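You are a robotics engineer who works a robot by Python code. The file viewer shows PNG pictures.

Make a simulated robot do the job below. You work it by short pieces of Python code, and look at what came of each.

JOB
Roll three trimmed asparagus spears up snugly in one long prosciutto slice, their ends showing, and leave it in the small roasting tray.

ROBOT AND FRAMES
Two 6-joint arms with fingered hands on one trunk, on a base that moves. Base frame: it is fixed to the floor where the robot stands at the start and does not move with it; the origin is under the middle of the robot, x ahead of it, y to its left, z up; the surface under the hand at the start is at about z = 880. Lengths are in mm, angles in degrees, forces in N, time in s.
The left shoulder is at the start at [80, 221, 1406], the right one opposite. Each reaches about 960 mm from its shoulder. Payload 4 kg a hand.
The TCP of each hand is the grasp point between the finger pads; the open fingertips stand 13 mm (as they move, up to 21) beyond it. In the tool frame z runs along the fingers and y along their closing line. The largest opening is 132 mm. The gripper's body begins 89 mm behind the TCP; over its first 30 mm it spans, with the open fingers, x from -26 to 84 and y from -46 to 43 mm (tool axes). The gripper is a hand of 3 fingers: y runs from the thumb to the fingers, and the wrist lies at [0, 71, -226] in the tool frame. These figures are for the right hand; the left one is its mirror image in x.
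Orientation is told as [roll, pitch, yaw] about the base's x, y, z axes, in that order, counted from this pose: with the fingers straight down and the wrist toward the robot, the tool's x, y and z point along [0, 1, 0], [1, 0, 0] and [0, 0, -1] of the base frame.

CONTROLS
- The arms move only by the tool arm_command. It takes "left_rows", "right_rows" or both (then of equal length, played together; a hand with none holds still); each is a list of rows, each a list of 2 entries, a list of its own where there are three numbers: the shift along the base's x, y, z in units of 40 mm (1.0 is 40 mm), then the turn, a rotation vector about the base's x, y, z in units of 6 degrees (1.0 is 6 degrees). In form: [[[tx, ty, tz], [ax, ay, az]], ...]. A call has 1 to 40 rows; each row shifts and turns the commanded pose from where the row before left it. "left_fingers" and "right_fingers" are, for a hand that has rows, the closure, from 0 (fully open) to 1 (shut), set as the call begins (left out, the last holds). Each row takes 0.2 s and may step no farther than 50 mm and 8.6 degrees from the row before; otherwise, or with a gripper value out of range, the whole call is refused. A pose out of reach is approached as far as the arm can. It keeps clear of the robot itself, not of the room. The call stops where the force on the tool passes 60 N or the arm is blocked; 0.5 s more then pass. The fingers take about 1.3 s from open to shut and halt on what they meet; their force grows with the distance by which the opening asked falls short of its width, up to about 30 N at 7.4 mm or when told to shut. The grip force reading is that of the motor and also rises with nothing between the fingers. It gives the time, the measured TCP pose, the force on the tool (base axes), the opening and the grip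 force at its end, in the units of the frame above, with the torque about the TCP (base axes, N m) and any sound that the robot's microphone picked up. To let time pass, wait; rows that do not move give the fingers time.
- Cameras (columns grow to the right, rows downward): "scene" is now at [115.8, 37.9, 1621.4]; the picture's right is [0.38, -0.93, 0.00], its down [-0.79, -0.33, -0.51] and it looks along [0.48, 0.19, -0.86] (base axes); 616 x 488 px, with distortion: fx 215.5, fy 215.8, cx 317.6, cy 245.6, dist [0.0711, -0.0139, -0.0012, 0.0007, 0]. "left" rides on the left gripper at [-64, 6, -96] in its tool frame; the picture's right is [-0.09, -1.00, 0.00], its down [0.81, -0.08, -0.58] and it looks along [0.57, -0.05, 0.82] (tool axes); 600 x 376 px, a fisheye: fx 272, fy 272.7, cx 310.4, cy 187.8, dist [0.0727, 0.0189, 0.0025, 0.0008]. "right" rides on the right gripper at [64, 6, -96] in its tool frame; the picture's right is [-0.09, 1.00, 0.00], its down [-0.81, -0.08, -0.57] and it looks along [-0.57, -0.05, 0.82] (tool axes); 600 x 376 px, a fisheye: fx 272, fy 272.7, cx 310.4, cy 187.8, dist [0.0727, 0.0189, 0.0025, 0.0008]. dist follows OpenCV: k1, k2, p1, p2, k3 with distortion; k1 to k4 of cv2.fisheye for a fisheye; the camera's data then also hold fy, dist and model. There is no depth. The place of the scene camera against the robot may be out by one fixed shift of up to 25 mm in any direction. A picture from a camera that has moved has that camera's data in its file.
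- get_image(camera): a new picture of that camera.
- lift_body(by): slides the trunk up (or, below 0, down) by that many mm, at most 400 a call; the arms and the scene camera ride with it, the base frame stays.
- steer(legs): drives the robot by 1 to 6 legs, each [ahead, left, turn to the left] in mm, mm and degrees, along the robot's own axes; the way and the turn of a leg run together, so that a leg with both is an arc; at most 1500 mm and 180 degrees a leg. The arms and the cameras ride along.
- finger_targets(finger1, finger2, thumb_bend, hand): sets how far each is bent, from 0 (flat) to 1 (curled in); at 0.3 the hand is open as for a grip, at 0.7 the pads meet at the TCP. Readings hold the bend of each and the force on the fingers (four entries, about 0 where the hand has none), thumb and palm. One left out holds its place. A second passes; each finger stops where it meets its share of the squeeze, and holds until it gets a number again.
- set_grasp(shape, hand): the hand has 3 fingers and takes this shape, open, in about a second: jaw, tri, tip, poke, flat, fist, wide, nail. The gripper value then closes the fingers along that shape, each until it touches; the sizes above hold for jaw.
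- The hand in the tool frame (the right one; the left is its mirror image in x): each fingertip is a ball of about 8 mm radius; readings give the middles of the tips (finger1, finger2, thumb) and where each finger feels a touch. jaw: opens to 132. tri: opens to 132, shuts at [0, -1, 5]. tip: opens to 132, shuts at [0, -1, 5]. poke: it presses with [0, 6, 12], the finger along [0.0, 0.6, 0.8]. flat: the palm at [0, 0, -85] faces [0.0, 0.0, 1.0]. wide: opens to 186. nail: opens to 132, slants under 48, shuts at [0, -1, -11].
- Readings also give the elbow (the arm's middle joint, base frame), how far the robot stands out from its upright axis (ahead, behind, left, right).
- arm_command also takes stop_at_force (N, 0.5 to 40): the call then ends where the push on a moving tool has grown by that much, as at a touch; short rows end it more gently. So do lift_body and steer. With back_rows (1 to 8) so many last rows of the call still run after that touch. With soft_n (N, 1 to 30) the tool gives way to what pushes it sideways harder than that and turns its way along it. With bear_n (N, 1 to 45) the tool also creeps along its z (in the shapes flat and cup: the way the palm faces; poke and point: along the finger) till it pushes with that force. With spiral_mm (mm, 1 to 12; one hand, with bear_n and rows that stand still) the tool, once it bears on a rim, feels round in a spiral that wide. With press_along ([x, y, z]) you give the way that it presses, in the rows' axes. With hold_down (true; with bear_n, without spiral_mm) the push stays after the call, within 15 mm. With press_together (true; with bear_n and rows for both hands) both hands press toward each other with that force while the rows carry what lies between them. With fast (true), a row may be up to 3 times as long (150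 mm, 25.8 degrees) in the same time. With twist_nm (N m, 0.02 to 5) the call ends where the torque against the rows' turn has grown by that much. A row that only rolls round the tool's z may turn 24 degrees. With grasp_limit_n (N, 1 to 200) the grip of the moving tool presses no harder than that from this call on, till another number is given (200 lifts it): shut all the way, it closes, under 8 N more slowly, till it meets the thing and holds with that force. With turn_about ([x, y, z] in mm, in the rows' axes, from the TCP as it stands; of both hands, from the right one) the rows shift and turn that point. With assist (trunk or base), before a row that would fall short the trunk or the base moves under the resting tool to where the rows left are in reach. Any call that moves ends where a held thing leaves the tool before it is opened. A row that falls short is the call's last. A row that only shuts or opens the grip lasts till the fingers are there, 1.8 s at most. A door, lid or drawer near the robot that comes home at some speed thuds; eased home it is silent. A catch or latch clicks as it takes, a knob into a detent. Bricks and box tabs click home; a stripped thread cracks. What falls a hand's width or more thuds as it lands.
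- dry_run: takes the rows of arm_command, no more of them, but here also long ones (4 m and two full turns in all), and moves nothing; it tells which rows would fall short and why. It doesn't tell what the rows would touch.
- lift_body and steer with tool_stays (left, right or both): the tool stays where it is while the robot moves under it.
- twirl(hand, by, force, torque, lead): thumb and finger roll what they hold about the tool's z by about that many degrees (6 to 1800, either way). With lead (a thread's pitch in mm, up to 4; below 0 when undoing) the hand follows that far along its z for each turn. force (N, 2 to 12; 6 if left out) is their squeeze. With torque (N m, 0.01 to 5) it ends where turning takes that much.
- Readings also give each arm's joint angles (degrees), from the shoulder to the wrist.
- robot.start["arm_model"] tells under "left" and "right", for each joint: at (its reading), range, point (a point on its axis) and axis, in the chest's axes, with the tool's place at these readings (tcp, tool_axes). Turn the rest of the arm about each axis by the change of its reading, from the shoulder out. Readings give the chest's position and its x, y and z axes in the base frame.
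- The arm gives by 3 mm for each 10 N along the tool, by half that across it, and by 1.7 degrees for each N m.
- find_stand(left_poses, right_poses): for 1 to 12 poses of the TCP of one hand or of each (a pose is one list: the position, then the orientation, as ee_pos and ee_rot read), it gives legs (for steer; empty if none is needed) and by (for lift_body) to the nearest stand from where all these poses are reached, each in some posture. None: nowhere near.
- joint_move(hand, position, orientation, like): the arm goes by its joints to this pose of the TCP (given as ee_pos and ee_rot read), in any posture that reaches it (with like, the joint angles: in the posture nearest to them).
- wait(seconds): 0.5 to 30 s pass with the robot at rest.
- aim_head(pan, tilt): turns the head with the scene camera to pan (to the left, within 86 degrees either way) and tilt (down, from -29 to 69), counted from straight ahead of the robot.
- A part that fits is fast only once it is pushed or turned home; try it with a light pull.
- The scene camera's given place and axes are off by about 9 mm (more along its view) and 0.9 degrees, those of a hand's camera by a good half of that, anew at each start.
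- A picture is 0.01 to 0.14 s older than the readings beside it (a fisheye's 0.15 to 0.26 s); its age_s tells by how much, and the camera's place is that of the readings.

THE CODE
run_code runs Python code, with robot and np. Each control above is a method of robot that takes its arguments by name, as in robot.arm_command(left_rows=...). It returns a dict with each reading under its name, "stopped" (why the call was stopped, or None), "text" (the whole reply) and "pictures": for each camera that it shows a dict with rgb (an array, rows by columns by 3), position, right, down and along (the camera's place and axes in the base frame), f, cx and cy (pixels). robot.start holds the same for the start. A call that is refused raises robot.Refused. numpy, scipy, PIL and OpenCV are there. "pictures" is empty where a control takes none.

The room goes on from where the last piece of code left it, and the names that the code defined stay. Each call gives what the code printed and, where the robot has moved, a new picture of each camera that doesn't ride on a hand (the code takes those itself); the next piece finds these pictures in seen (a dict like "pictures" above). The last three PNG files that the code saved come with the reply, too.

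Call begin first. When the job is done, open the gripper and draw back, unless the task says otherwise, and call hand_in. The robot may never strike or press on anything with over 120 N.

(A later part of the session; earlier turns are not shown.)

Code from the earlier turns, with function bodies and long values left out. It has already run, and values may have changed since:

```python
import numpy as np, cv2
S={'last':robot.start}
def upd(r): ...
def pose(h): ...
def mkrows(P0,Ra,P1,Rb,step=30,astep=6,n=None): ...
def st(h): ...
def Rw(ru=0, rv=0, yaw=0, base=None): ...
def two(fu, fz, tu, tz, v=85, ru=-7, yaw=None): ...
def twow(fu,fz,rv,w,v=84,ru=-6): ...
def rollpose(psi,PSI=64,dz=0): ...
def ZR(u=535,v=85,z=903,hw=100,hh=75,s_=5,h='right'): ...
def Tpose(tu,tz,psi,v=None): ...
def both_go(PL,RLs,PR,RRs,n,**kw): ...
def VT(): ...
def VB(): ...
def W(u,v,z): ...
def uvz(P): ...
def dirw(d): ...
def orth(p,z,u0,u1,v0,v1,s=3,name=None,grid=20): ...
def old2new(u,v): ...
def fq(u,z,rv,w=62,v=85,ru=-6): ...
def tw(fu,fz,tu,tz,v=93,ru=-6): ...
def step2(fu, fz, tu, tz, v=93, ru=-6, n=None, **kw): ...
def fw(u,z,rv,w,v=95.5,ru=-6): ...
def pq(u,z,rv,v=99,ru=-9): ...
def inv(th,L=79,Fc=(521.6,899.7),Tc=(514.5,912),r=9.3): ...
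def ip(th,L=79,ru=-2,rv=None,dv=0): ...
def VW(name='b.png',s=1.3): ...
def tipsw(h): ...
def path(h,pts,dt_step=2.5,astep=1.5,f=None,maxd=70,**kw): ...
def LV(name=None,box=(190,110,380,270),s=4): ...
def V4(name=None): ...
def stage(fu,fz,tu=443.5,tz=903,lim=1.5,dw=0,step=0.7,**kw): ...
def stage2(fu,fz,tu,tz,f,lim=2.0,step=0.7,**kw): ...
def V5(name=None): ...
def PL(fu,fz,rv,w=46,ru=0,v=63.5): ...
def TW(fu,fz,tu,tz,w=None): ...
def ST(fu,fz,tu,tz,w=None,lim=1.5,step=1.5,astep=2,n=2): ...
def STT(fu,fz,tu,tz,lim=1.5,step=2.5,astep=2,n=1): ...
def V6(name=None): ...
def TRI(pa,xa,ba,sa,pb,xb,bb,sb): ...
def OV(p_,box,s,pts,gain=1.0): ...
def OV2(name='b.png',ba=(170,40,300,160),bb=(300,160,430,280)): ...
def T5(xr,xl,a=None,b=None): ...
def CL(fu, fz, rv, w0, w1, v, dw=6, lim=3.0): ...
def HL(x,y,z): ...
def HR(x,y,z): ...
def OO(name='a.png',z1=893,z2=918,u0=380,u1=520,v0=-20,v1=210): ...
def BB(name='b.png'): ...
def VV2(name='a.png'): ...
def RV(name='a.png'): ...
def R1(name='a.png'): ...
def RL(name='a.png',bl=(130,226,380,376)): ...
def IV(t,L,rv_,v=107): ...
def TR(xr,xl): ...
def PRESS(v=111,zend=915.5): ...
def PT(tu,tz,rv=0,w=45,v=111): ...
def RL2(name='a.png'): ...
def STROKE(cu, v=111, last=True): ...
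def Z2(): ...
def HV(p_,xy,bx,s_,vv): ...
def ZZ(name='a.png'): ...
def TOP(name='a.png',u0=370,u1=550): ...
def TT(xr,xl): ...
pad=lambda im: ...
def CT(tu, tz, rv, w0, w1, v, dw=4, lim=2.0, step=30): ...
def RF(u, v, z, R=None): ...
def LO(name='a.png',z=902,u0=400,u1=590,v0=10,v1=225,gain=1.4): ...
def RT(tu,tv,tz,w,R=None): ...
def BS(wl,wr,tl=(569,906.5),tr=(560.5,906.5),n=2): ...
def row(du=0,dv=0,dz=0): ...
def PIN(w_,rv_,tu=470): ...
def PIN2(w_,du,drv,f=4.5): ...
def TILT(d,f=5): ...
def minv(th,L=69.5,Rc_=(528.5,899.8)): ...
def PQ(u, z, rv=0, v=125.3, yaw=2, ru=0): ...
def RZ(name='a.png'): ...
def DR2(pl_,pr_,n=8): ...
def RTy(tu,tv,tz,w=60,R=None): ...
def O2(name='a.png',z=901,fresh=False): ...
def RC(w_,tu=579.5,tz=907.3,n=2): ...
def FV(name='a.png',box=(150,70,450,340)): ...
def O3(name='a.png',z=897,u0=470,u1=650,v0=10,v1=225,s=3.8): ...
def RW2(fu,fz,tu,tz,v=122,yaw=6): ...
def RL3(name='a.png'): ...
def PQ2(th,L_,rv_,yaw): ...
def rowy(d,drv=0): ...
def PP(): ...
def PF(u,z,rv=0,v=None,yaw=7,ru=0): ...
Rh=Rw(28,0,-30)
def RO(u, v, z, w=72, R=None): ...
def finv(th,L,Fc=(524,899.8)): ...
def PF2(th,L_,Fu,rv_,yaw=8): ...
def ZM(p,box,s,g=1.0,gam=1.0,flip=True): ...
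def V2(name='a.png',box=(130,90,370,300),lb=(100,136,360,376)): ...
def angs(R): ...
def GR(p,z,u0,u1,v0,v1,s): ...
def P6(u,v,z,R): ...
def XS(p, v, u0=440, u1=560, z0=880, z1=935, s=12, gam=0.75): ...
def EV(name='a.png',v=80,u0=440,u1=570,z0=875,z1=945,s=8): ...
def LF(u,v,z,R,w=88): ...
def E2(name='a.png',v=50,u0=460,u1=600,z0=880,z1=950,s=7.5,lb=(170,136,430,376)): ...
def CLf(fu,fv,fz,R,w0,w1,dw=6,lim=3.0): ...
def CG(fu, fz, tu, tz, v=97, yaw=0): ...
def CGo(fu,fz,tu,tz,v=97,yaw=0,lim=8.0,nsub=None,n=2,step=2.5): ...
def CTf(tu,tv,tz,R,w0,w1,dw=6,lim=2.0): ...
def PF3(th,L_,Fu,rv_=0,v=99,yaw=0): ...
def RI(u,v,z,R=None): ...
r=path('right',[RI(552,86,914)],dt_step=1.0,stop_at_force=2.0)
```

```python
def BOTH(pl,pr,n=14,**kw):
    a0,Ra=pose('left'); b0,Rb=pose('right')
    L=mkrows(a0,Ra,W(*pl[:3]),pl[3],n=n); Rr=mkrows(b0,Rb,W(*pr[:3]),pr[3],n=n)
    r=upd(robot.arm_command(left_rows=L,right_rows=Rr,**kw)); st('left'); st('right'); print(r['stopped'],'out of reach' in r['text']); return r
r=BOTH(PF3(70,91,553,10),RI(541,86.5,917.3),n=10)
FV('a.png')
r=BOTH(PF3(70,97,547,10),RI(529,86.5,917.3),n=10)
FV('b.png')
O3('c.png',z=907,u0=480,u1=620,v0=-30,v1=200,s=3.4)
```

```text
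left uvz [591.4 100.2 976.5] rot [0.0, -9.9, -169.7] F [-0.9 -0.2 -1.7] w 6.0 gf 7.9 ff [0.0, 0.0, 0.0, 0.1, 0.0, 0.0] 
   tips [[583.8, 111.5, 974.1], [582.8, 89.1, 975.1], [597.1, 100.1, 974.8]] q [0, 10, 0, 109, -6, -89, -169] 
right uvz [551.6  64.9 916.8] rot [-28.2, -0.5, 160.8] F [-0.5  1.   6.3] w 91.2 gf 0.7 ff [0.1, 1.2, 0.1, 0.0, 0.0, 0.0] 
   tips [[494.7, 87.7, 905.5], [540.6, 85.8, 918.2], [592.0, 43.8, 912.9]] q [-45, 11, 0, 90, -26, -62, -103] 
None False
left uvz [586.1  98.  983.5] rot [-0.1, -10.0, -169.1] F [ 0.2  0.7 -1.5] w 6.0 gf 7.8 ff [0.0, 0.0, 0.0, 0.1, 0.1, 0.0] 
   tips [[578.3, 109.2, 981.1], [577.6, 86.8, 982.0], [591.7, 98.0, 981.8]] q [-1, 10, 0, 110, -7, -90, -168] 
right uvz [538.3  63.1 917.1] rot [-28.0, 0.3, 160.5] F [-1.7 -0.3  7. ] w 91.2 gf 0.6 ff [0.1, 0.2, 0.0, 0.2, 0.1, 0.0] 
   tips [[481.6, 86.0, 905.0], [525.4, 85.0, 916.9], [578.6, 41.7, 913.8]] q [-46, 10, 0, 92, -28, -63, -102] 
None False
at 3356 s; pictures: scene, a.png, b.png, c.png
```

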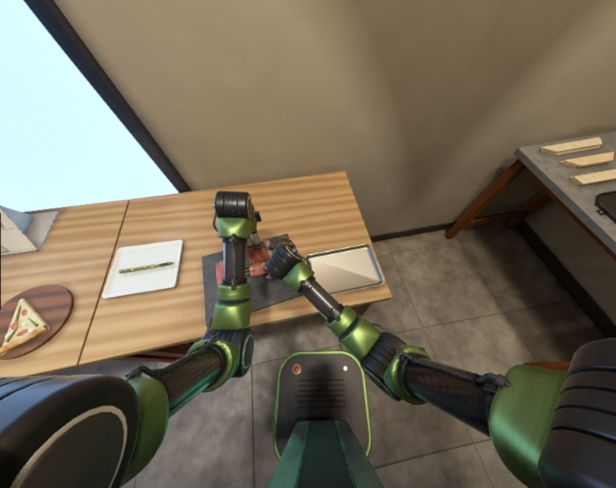

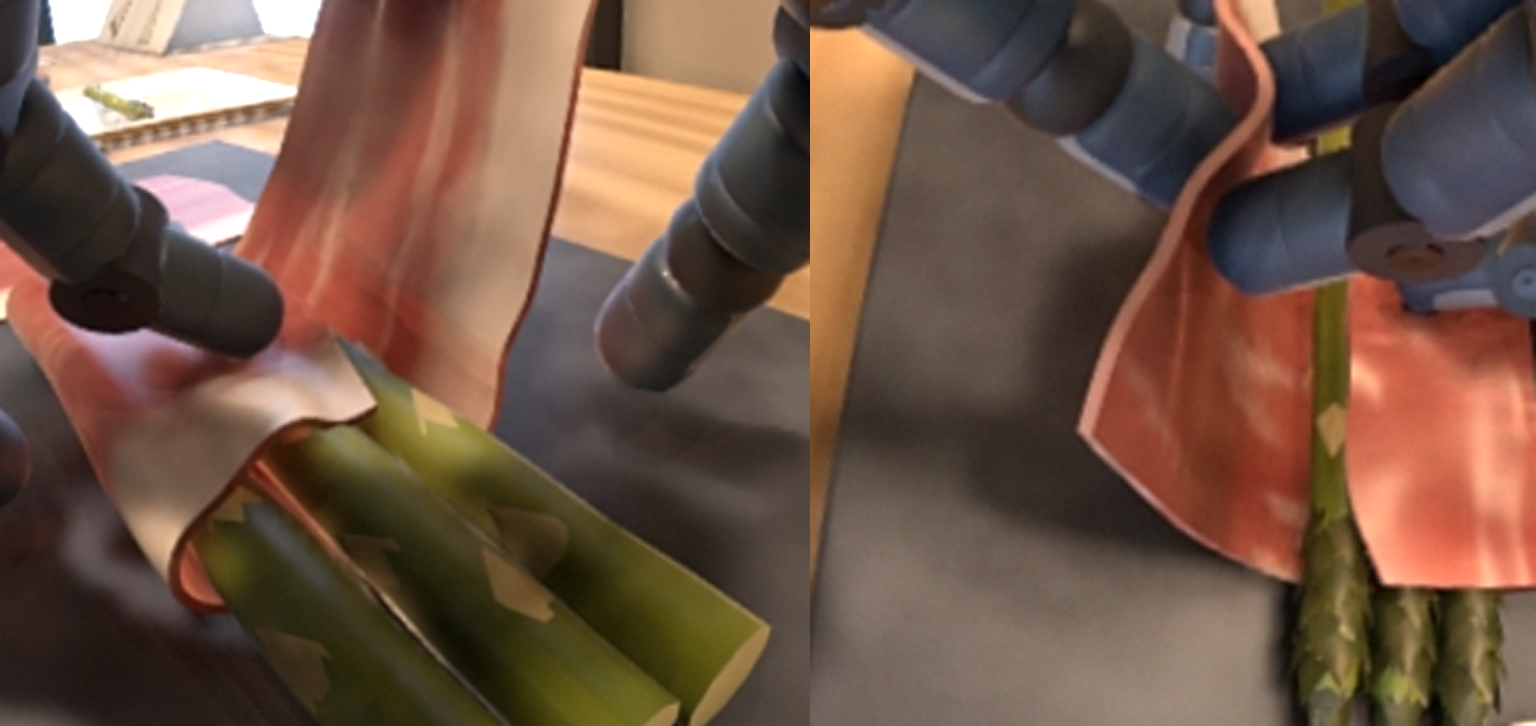

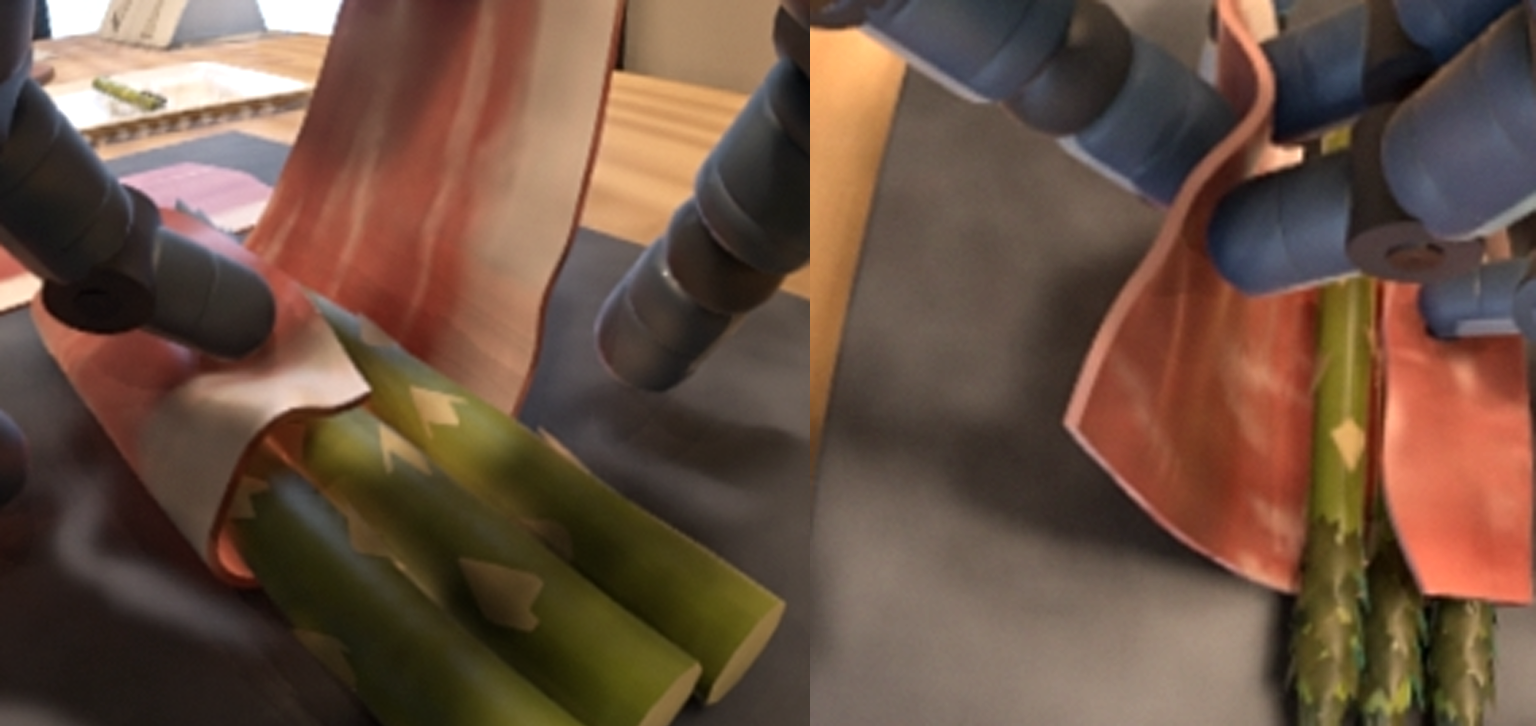

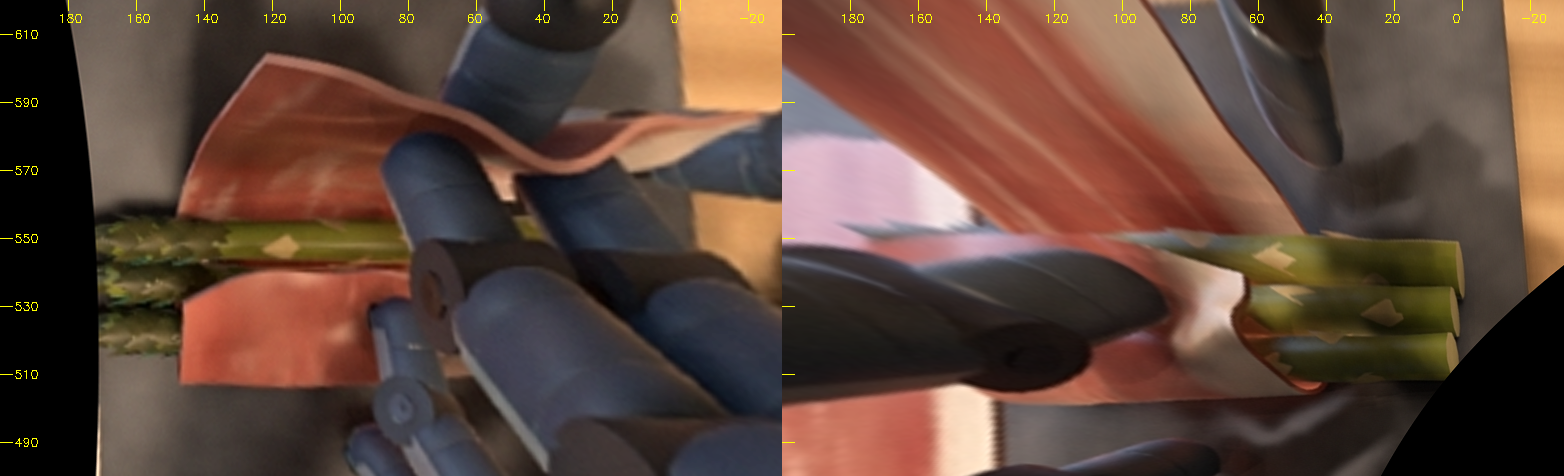

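```python
Rh6=Rw(28,-6,-30)
r=path('right',[RI(526,85,921)],dt_step=1.5)
r=path('right',[RI(533,86,920.5,Rh6)],dt_step=1.5,astep=1.0)
for i in range(3):
    r=upd(robot.finger_targets(finger1=0.45,hand='right'))
    if r['right_bend'][0]>0.44: break
st('right')
FV('a.png')
r=path('right',[RI(534,86,920.5,Rw(28,-3,-30))],dt_step=1.5,astep=1.0)
r=upd(robot.finger_targets(finger1=0.48,hand='right'))
r=path('right',[RI(535,86,920,Rh)],dt_step=1.5,astep=1.0)
FV('b.png')
O3('c.png',z=907,u0=480,u1=620,v0=-30,v1=200,s=3.4)
```

```text
right uvz [540.   64.1 918. ] rot [-27.7, 0.1, 160.4] F [-0.8  0.7  0.2] w 91.2 gf 0.0 ff [0.0, 0.0, 0.0, 0.0, 0.0, 0.0] 
   tips [[483.3, 87.1, 906.2], [527.7, 86.0, 919.9], [580.3, 42.7, 914.5]] q [-46, 10, 0, 93, -28, -63, -102] 
right uvz [546.4  64.1 920.5] rot [-27.7, 5.9, 160.5] F [0.  0.6 0.9] w 91.2 gf 0.1 ff [0.0, 0.0, 0.0, 0.0, 0.0, 0.0] 
   tips [[491.0, 86.2, 902.6], [534.0, 85.9, 920.2], [586.8, 42.6, 921.7]] q [-48, 9, 0, 92, -34, -61, -100] 
right uvz [546.4  63.9 920.5] rot [-27.7, 5.9, 160.4] F [ 0.8 -0.1  0.9] w 85.0 gf 0.0 ff [0.0, 0.0, 0.1, 0.0, 0.1, 0.0] 
   tips [[497.3, 83.5, 904.2], [534.0, 85.8, 920.2], [586.8, 42.3, 921.7]] q [-48, 9, 0, 92, -35, -61, -100] 
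right uvz [544.9  62.8 919.8] rot [-28.3, 2.9, 160.4] F [-0.1 -0.2 -0.2] w 85.0 gf 0.0 ff [0.0, 0.0, 0.0, 0.0, 0.0, 0.0] 
   tips [[495.2, 82.9, 906.2], [532.5, 84.7, 920.8], [585.3, 41.3, 918.6]] q [-47, 10, 0, 92, -31, -62, -101] 
right uvz [548.4  65.8 918. ] rot [-27.8, 0.0, 160.4] F [ 0.   0.2 -0.7] w 78.3 gf 0.0 ff [0.1, 0.0, 0.1, 0.1, 0.0, 0.1] 
   tips [[503.1, 83.2, 907.4], [536.1, 87.7, 920.0], [588.6, 44.4, 914.5]] q [-46, 11, 0, 91, -28, -63, -103]
at 3366 s; pictures: scene, a.png, b.png, c.png
```

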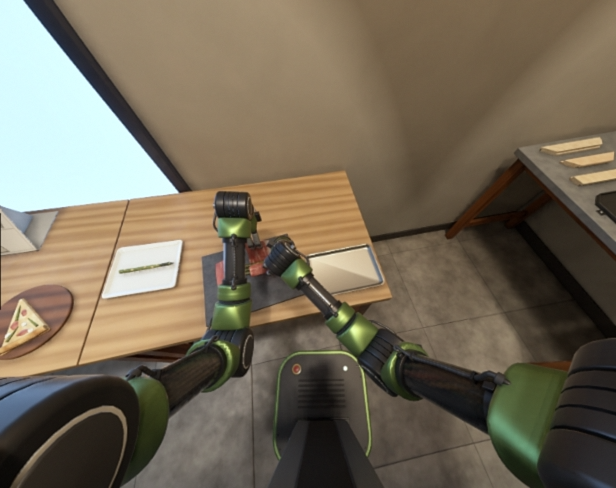

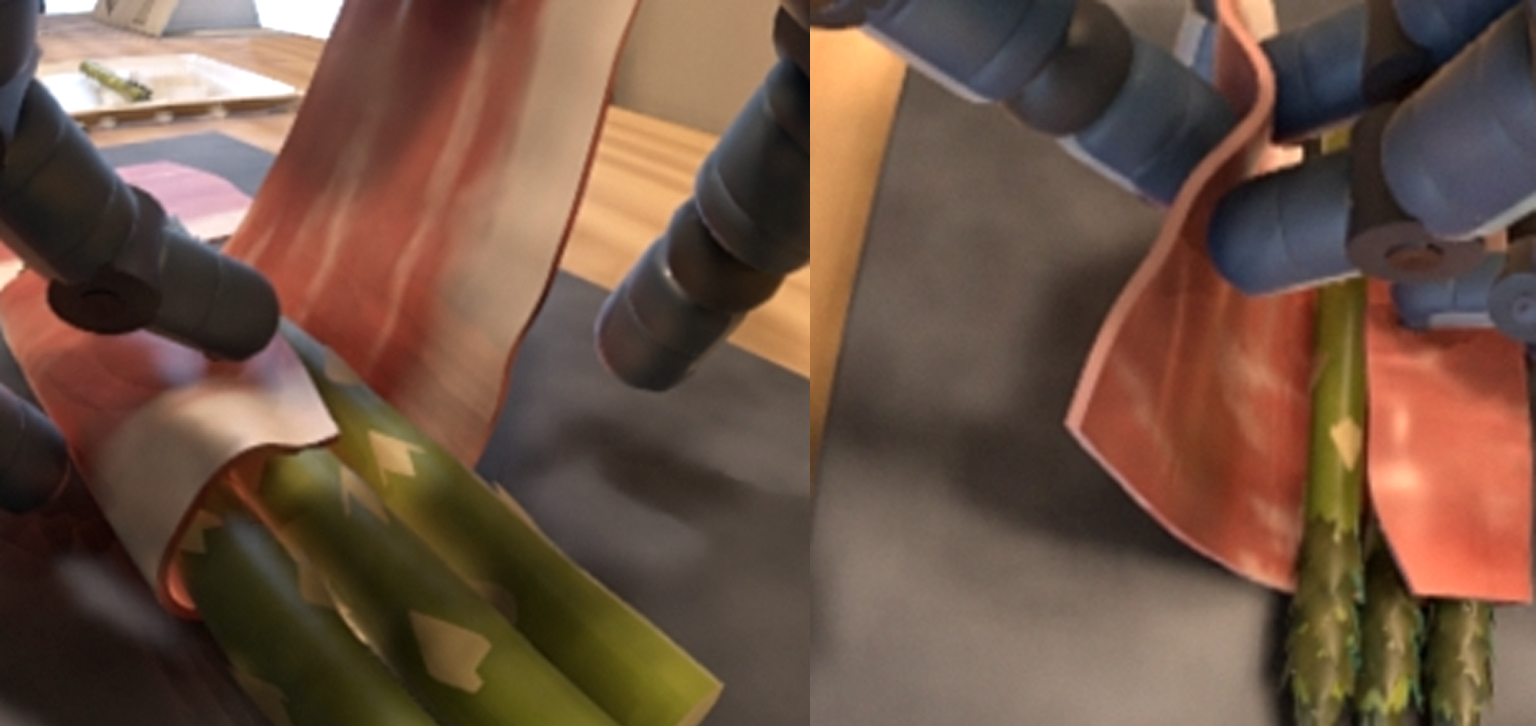

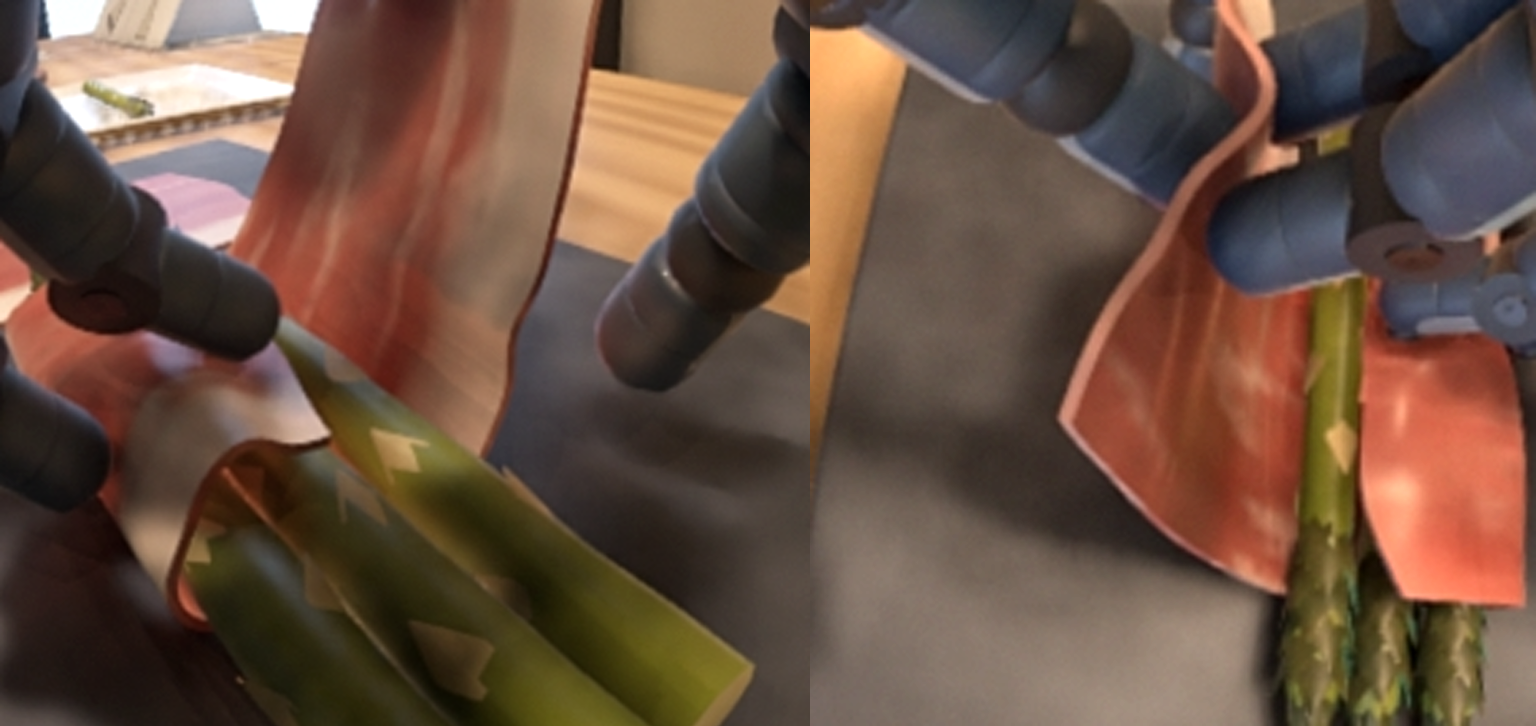

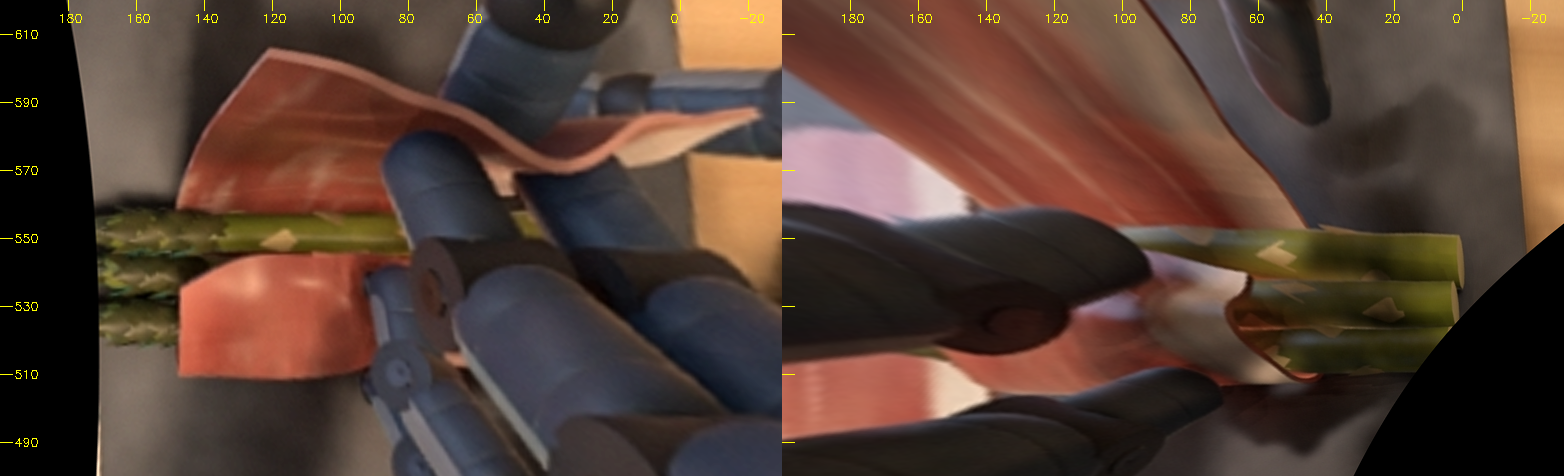

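```python
r=path('left',[PF3(72,92,550,10)],dt_step=1.2); print(r['stopped'],PP())
r=upd(robot.finger_targets(finger2=0.575,hand='right')); st('right')
r=path('right',[RI(530,88,918.3)],dt_step=1.0); print(r['stopped'])
FV('b.png')
O3('c.png',z=907,u0=480,u1=620,v0=-30,v1=200,s=3.4)
```

```text
left uvz [585.8  99.5 978.7] rot [-0.2, -10.1, -169.7] F [0.1 0.2 0. ] w 5.6 gf 7.7 ff [0.0, 0.0, 0.1, 0.0, 0.1, 0.1] 
   tips [[578.1, 110.8, 976.4], [577.2, 88.4, 977.2], [591.5, 99.4, 977.0]] q [-1, 9, 0, 110, -7, -90, -169] 
None [582.6  99.5 974.9]
right uvz [548.4  65.8 918. ] rot [-27.8, 0.0, 160.4] F [ 0.9  0.4 -0.3] w 77.8 gf 0.1 ff [0.1, 0.1, 0.0, 0.1, 0.0, 0.0] 
   tips [[503.9, 83.0, 907.5], [531.6, 91.5, 919.0], [588.6, 44.4, 914.5]] q [-46, 11, 0, 91, -28, -63, -103] 
right uvz [548.5  61.9 916.9] rot [-28.4, 0.2, 160.4] F [-0.1  1.   0.6] w 77.8 gf 0.0 ff [0.1, 0.0, 0.0, 0.0, 0.0, 0.1] 
   tips [[504.1, 79.2, 906.2], [530.1, 87.4, 917.9], [588.8, 40.5, 913.5]] q [-45, 10, 0, 92, -28, -62, -103] 
None
at 3372 s; pictures: scene, b.png, c.png
```

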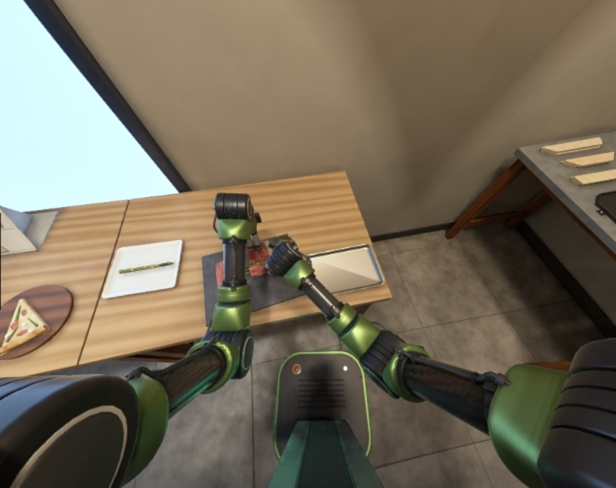

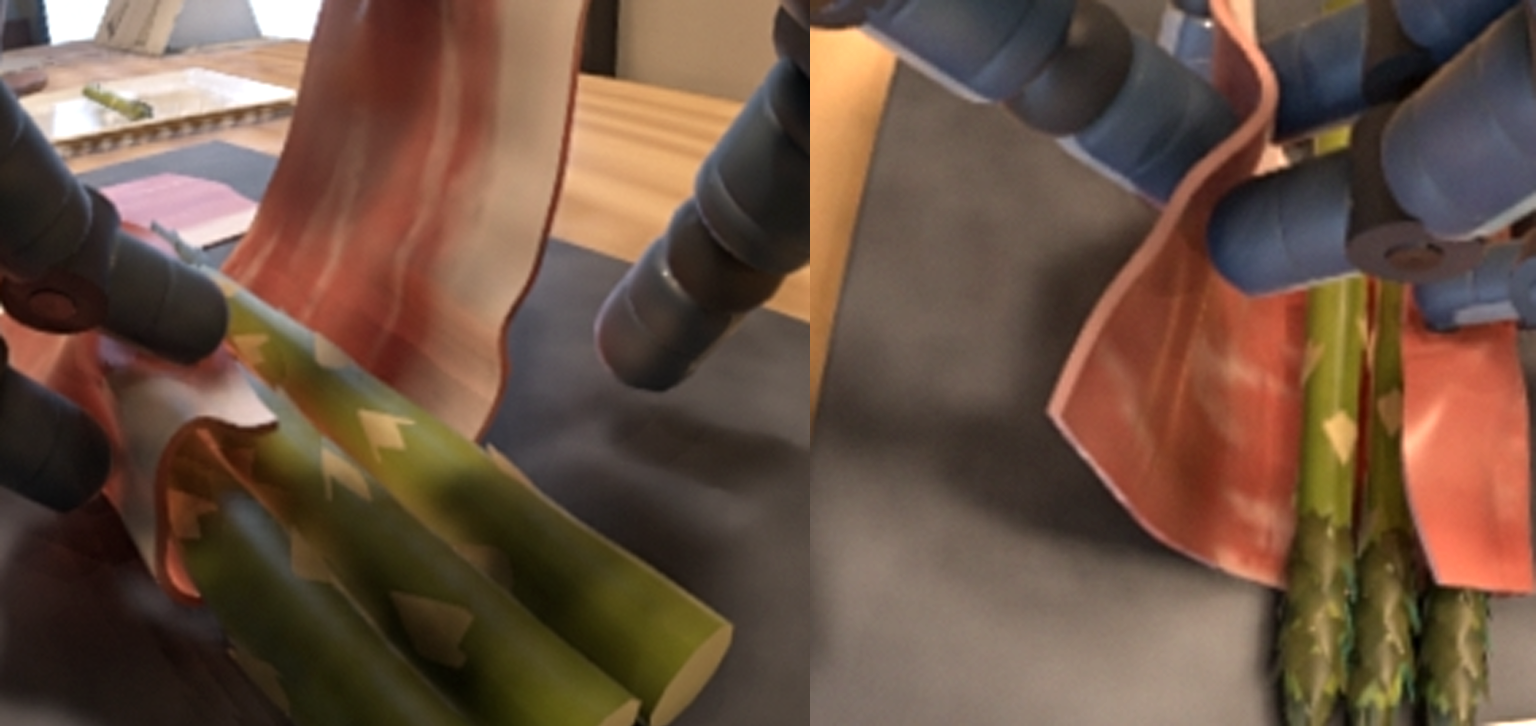

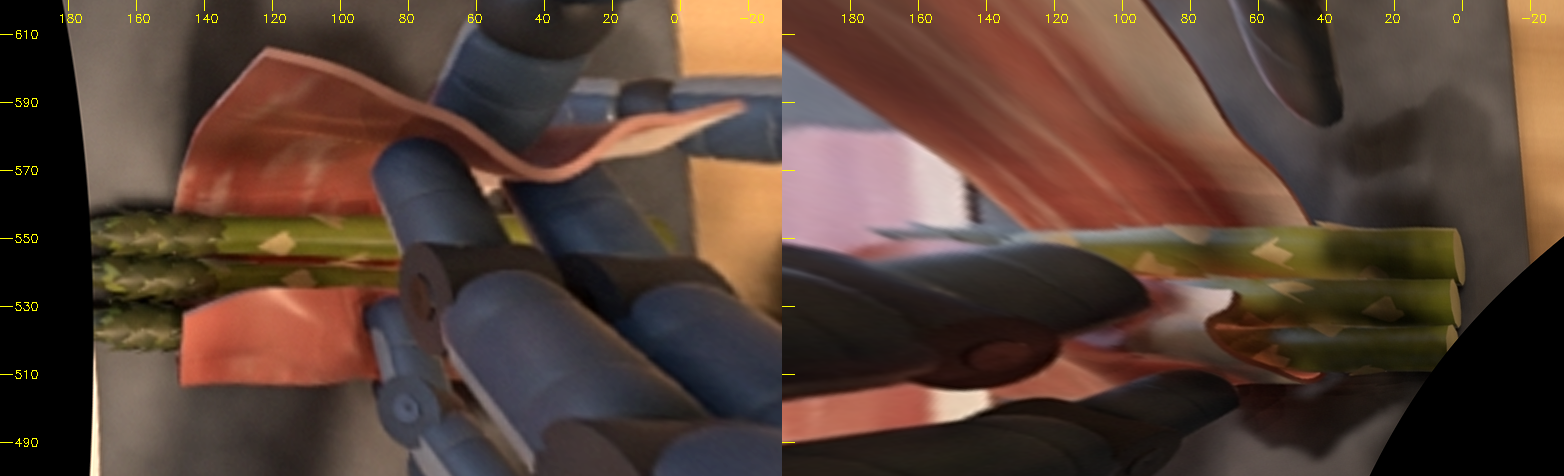

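```python
def ROt(u,v,z,R=None):
    R=Rh if R is None else R
    t=np.array(S['last']['right_fingertips'][0]); return (*uvz(W(u,v,z)-R@t),R)
r=path('right',[ROt(504,79.5,907,Rw(28,-9,-30)),ROt(504,79.5,908,Rw(28,-18,-30))],dt_step=1.5,astep=1.5); print(r['stopped'],'out of reach' in r['text'])
FV('b.png',box=(130,20,430,290))
```

```text
right uvz [543.3  65.3 932.8] rot [-27.9, 17.7, 160.9] F [-1.  -0.3  0.2] w 77.9 gf 0.2 ff [0.0, 0.0, 0.0, 0.0, 0.1, 0.0] 
   tips [[503.4, 79.5, 908.5], [525.7, 90.1, 925.1], [582.8, 44.8, 943.3]] q [-53, 7, 0, 94, -49, -58, -94] 
None False
at 3375 s; pictures: scene, b.png
```

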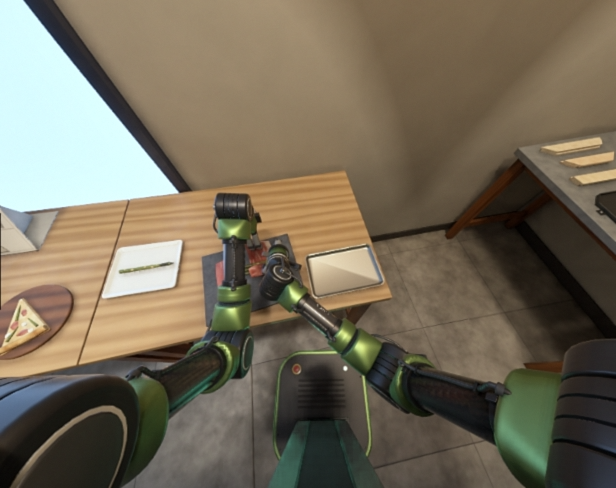

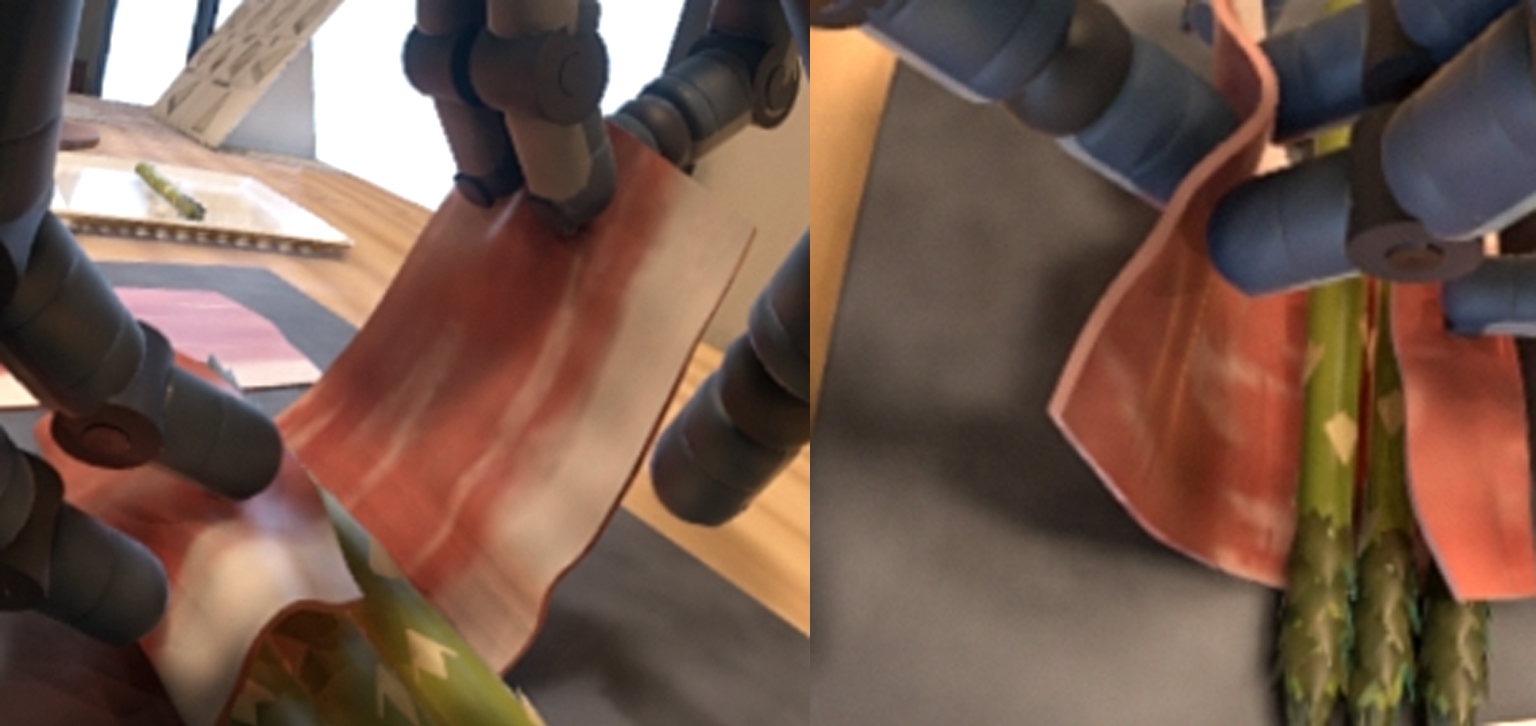

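```python
r=path('right',[ROt(504,78,909,Rw(28,-22,-30))],dt_step=1.5,astep=1.5)
for i in range(3):
    r=upd(robot.finger_targets(finger2=0.515,hand='right'))
    if r['right_bend'][1]<0.525: break
st('right')
r=path('right',[ROt(504,78,908,Rw(28,-10,-30)),ROt(504,78,907,Rh)],dt_step=1.5,astep=1.5,stop_at_force=3); print(r['stopped'])
FV('a.png',box=(130,20,430,290))
r=upd(robot.finger_targets(finger2=0.57,hand='right')); st('right')
FV('b.png',box=(130,20,430,290))
```

```text
right uvz [541.8  63.6 936.9] rot [-27.8, 22.1, 160.3] F [ 0.1 -0.7 -0.2] w 77.9 gf 0.0 ff [0.0, 0.0, 0.0, 0.0, 0.0, 0.0] 
   tips [[503.8, 77.1, 909.5], [525.1, 88.2, 927.1], [580.3, 43.1, 950.8]] q [-55, 6, 0, 94, -56, -58, -90] 
right uvz [541.8  63.4 936.8] rot [-27.9, 22.1, 160.3] F [-0.1  0.1  0.5] w 77.9 gf 0.0 ff [0.1, 0.1, 0.0, 0.0, 0.0, 0.0] 
   tips [[503.8, 76.9, 909.3], [517.2, 93.1, 922.1], [580.3, 42.9, 950.7]] q [-55, 6, 0, 94, -56, -58, -90] 
right uvz [544.5  65.1 930.9] rot [-28.0, 15.4, 160.7] F [0.4 0.6 0.8] w 77.1 gf 0.0 ff [0.1, 0.0, 0.0, 0.1, 0.0, 0.0] 
   tips [[504.4, 78.9, 908.8], [518.4, 95.4, 920.6], [584.3, 44.2, 939.6]] q [-52, 7, 0, 94, -46, -59, -95] STOP stopped in row 7 (right hand): the held thing left the tool; the commanded pose is now the measured one
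stopped in row 7 (right hand): the held thing left the tool; the commanded pose is now the measured one
right uvz [544.5  65.1 930.8] rot [-28.0, 15.4, 160.7] F [0.1 0.1 0.7] w 77.1 gf 0.1 ff [0.0, 0.1, 0.0, 0.1, 0.0, 0.0] 
   tips [[504.4, 78.9, 908.7], [524.1, 91.4, 922.5], [584.3, 44.2, 939.5]] q [-52, 7, 0, 94, -46, -59, -95]
at 3383 s; pictures: scene, a.png, b.png
```

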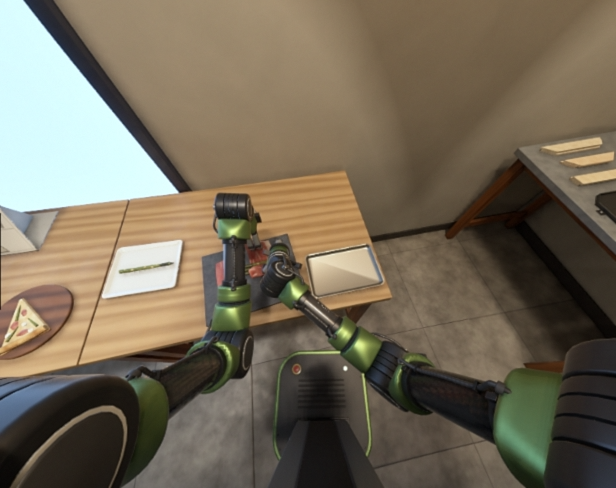

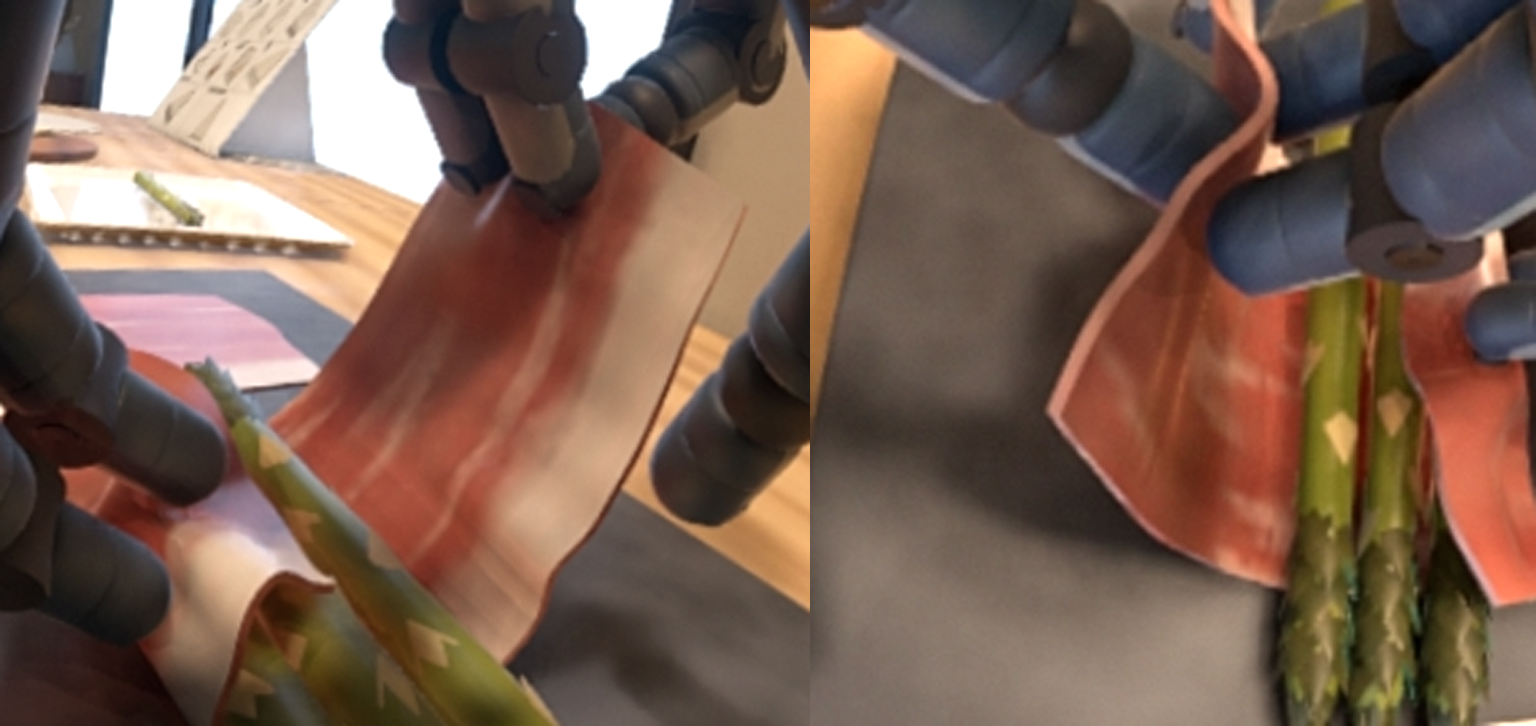

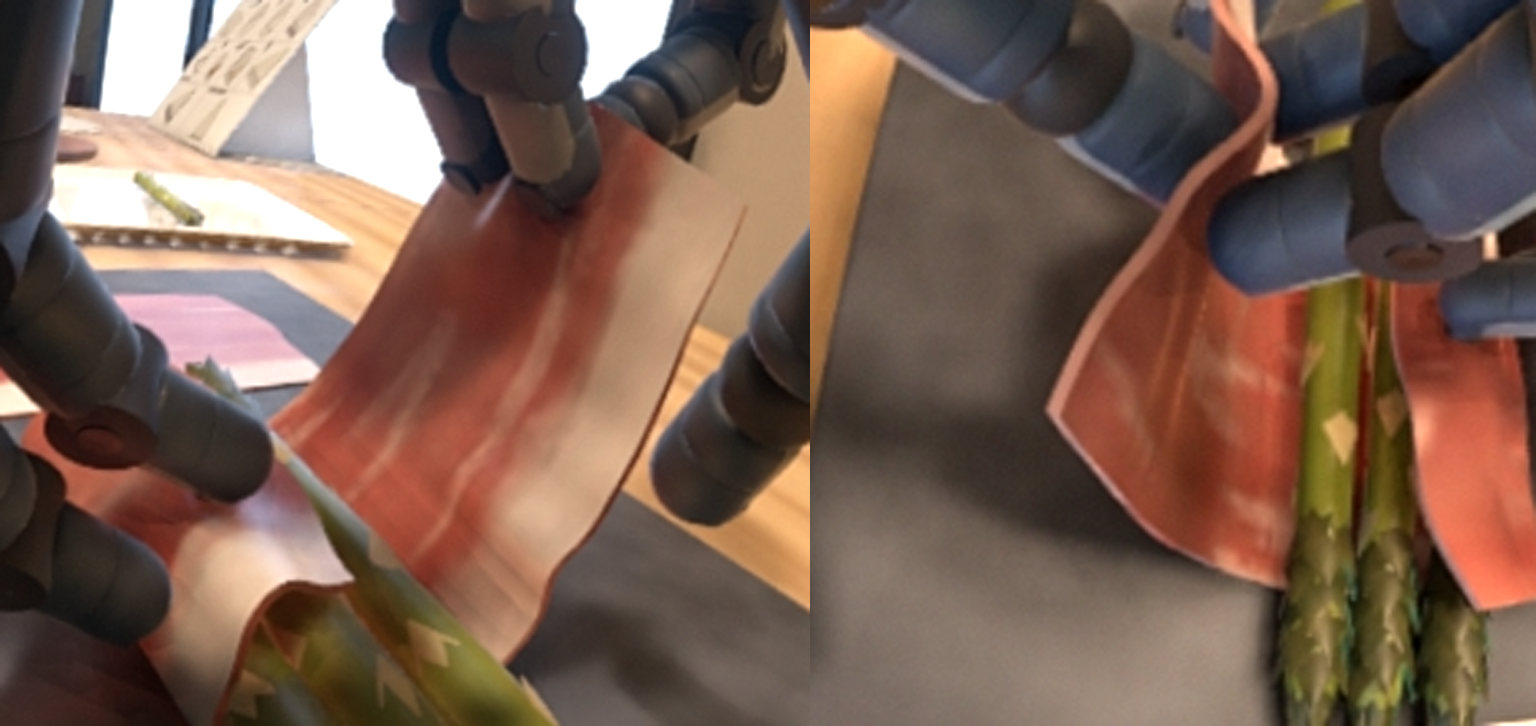

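```python
r=path('right',[ROt(504,79,907.5,Rw(28,-9,-30))],dt_step=1.5,astep=1.5); 
r=upd(robot.finger_targets(finger2=0.62,hand='right')); st('right')
r=path('right',[ROt(504.5,81,907.5,Rw(28,-3,-30))],dt_step=1.5,astep=1.5); 
r=upd(robot.finger_targets(finger2=0.66,hand='right')); st('right')
FV('b.png',box=(130,20,430,290))
O3('c.png',z=907,u0=480,u1=620,v0=-30,v1=200,s=3.4)
```

```text
right uvz [545.3  64.9 923.8] rot [-27.9, 9.1, 160.7] F [0.3 0.3 0.5] w 77.4 gf 0.1 ff [0.0, 0.1, 0.1, 0.0, 0.0, 0.1] 
   tips [[503.4, 79.7, 906.4], [525.6, 92.2, 919.7], [585.7, 43.6, 927.5]] q [-49, 8, 0, 93, -38, -60, -98] 
right uvz [545.2  64.4 924.1] rot [-27.8, 9.1, 160.7] F [ 0.3 -0.4 -0.3] w 77.4 gf 0.0 ff [0.2, 0.1, 0.1, 0.0, 0.0, 0.0] 
   tips [[503.3, 79.2, 906.8], [533.0, 86.3, 921.0], [585.6, 43.1, 927.8]] q [-49, 8, 0, 93, -38, -60, -98] 
right uvz [548.4  64.  920.6] rot [-27.9, 2.9, 160.4] F [-0.4 -0.   0.2] w 77.4 gf 0.2 ff [0.1, 0.0, 0.0, 0.0, 0.0, 0.0] 
   tips [[505.1, 79.9, 908.1], [536.1, 86.0, 919.9], [588.8, 42.5, 919.4]] q [-47, 10, 0, 92, -31, -62, -101] 
right uvz [548.4  64.  920.7] rot [-27.9, 2.9, 160.4] F [-0.6  0.4 -0.2] w 77.4 gf 0.0 ff [0.1, 0.0, 0.1, 0.0, 0.0, 0.1] 
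   tips [[505.1, 79.9, 908.2], [542.1, 83.4, 921.3], [588.8, 42.5, 919.5]] q [-47, 10, 0, 92, -31, -62, -101]
at 3390 s; pictures: scene, b.png, c.png
```

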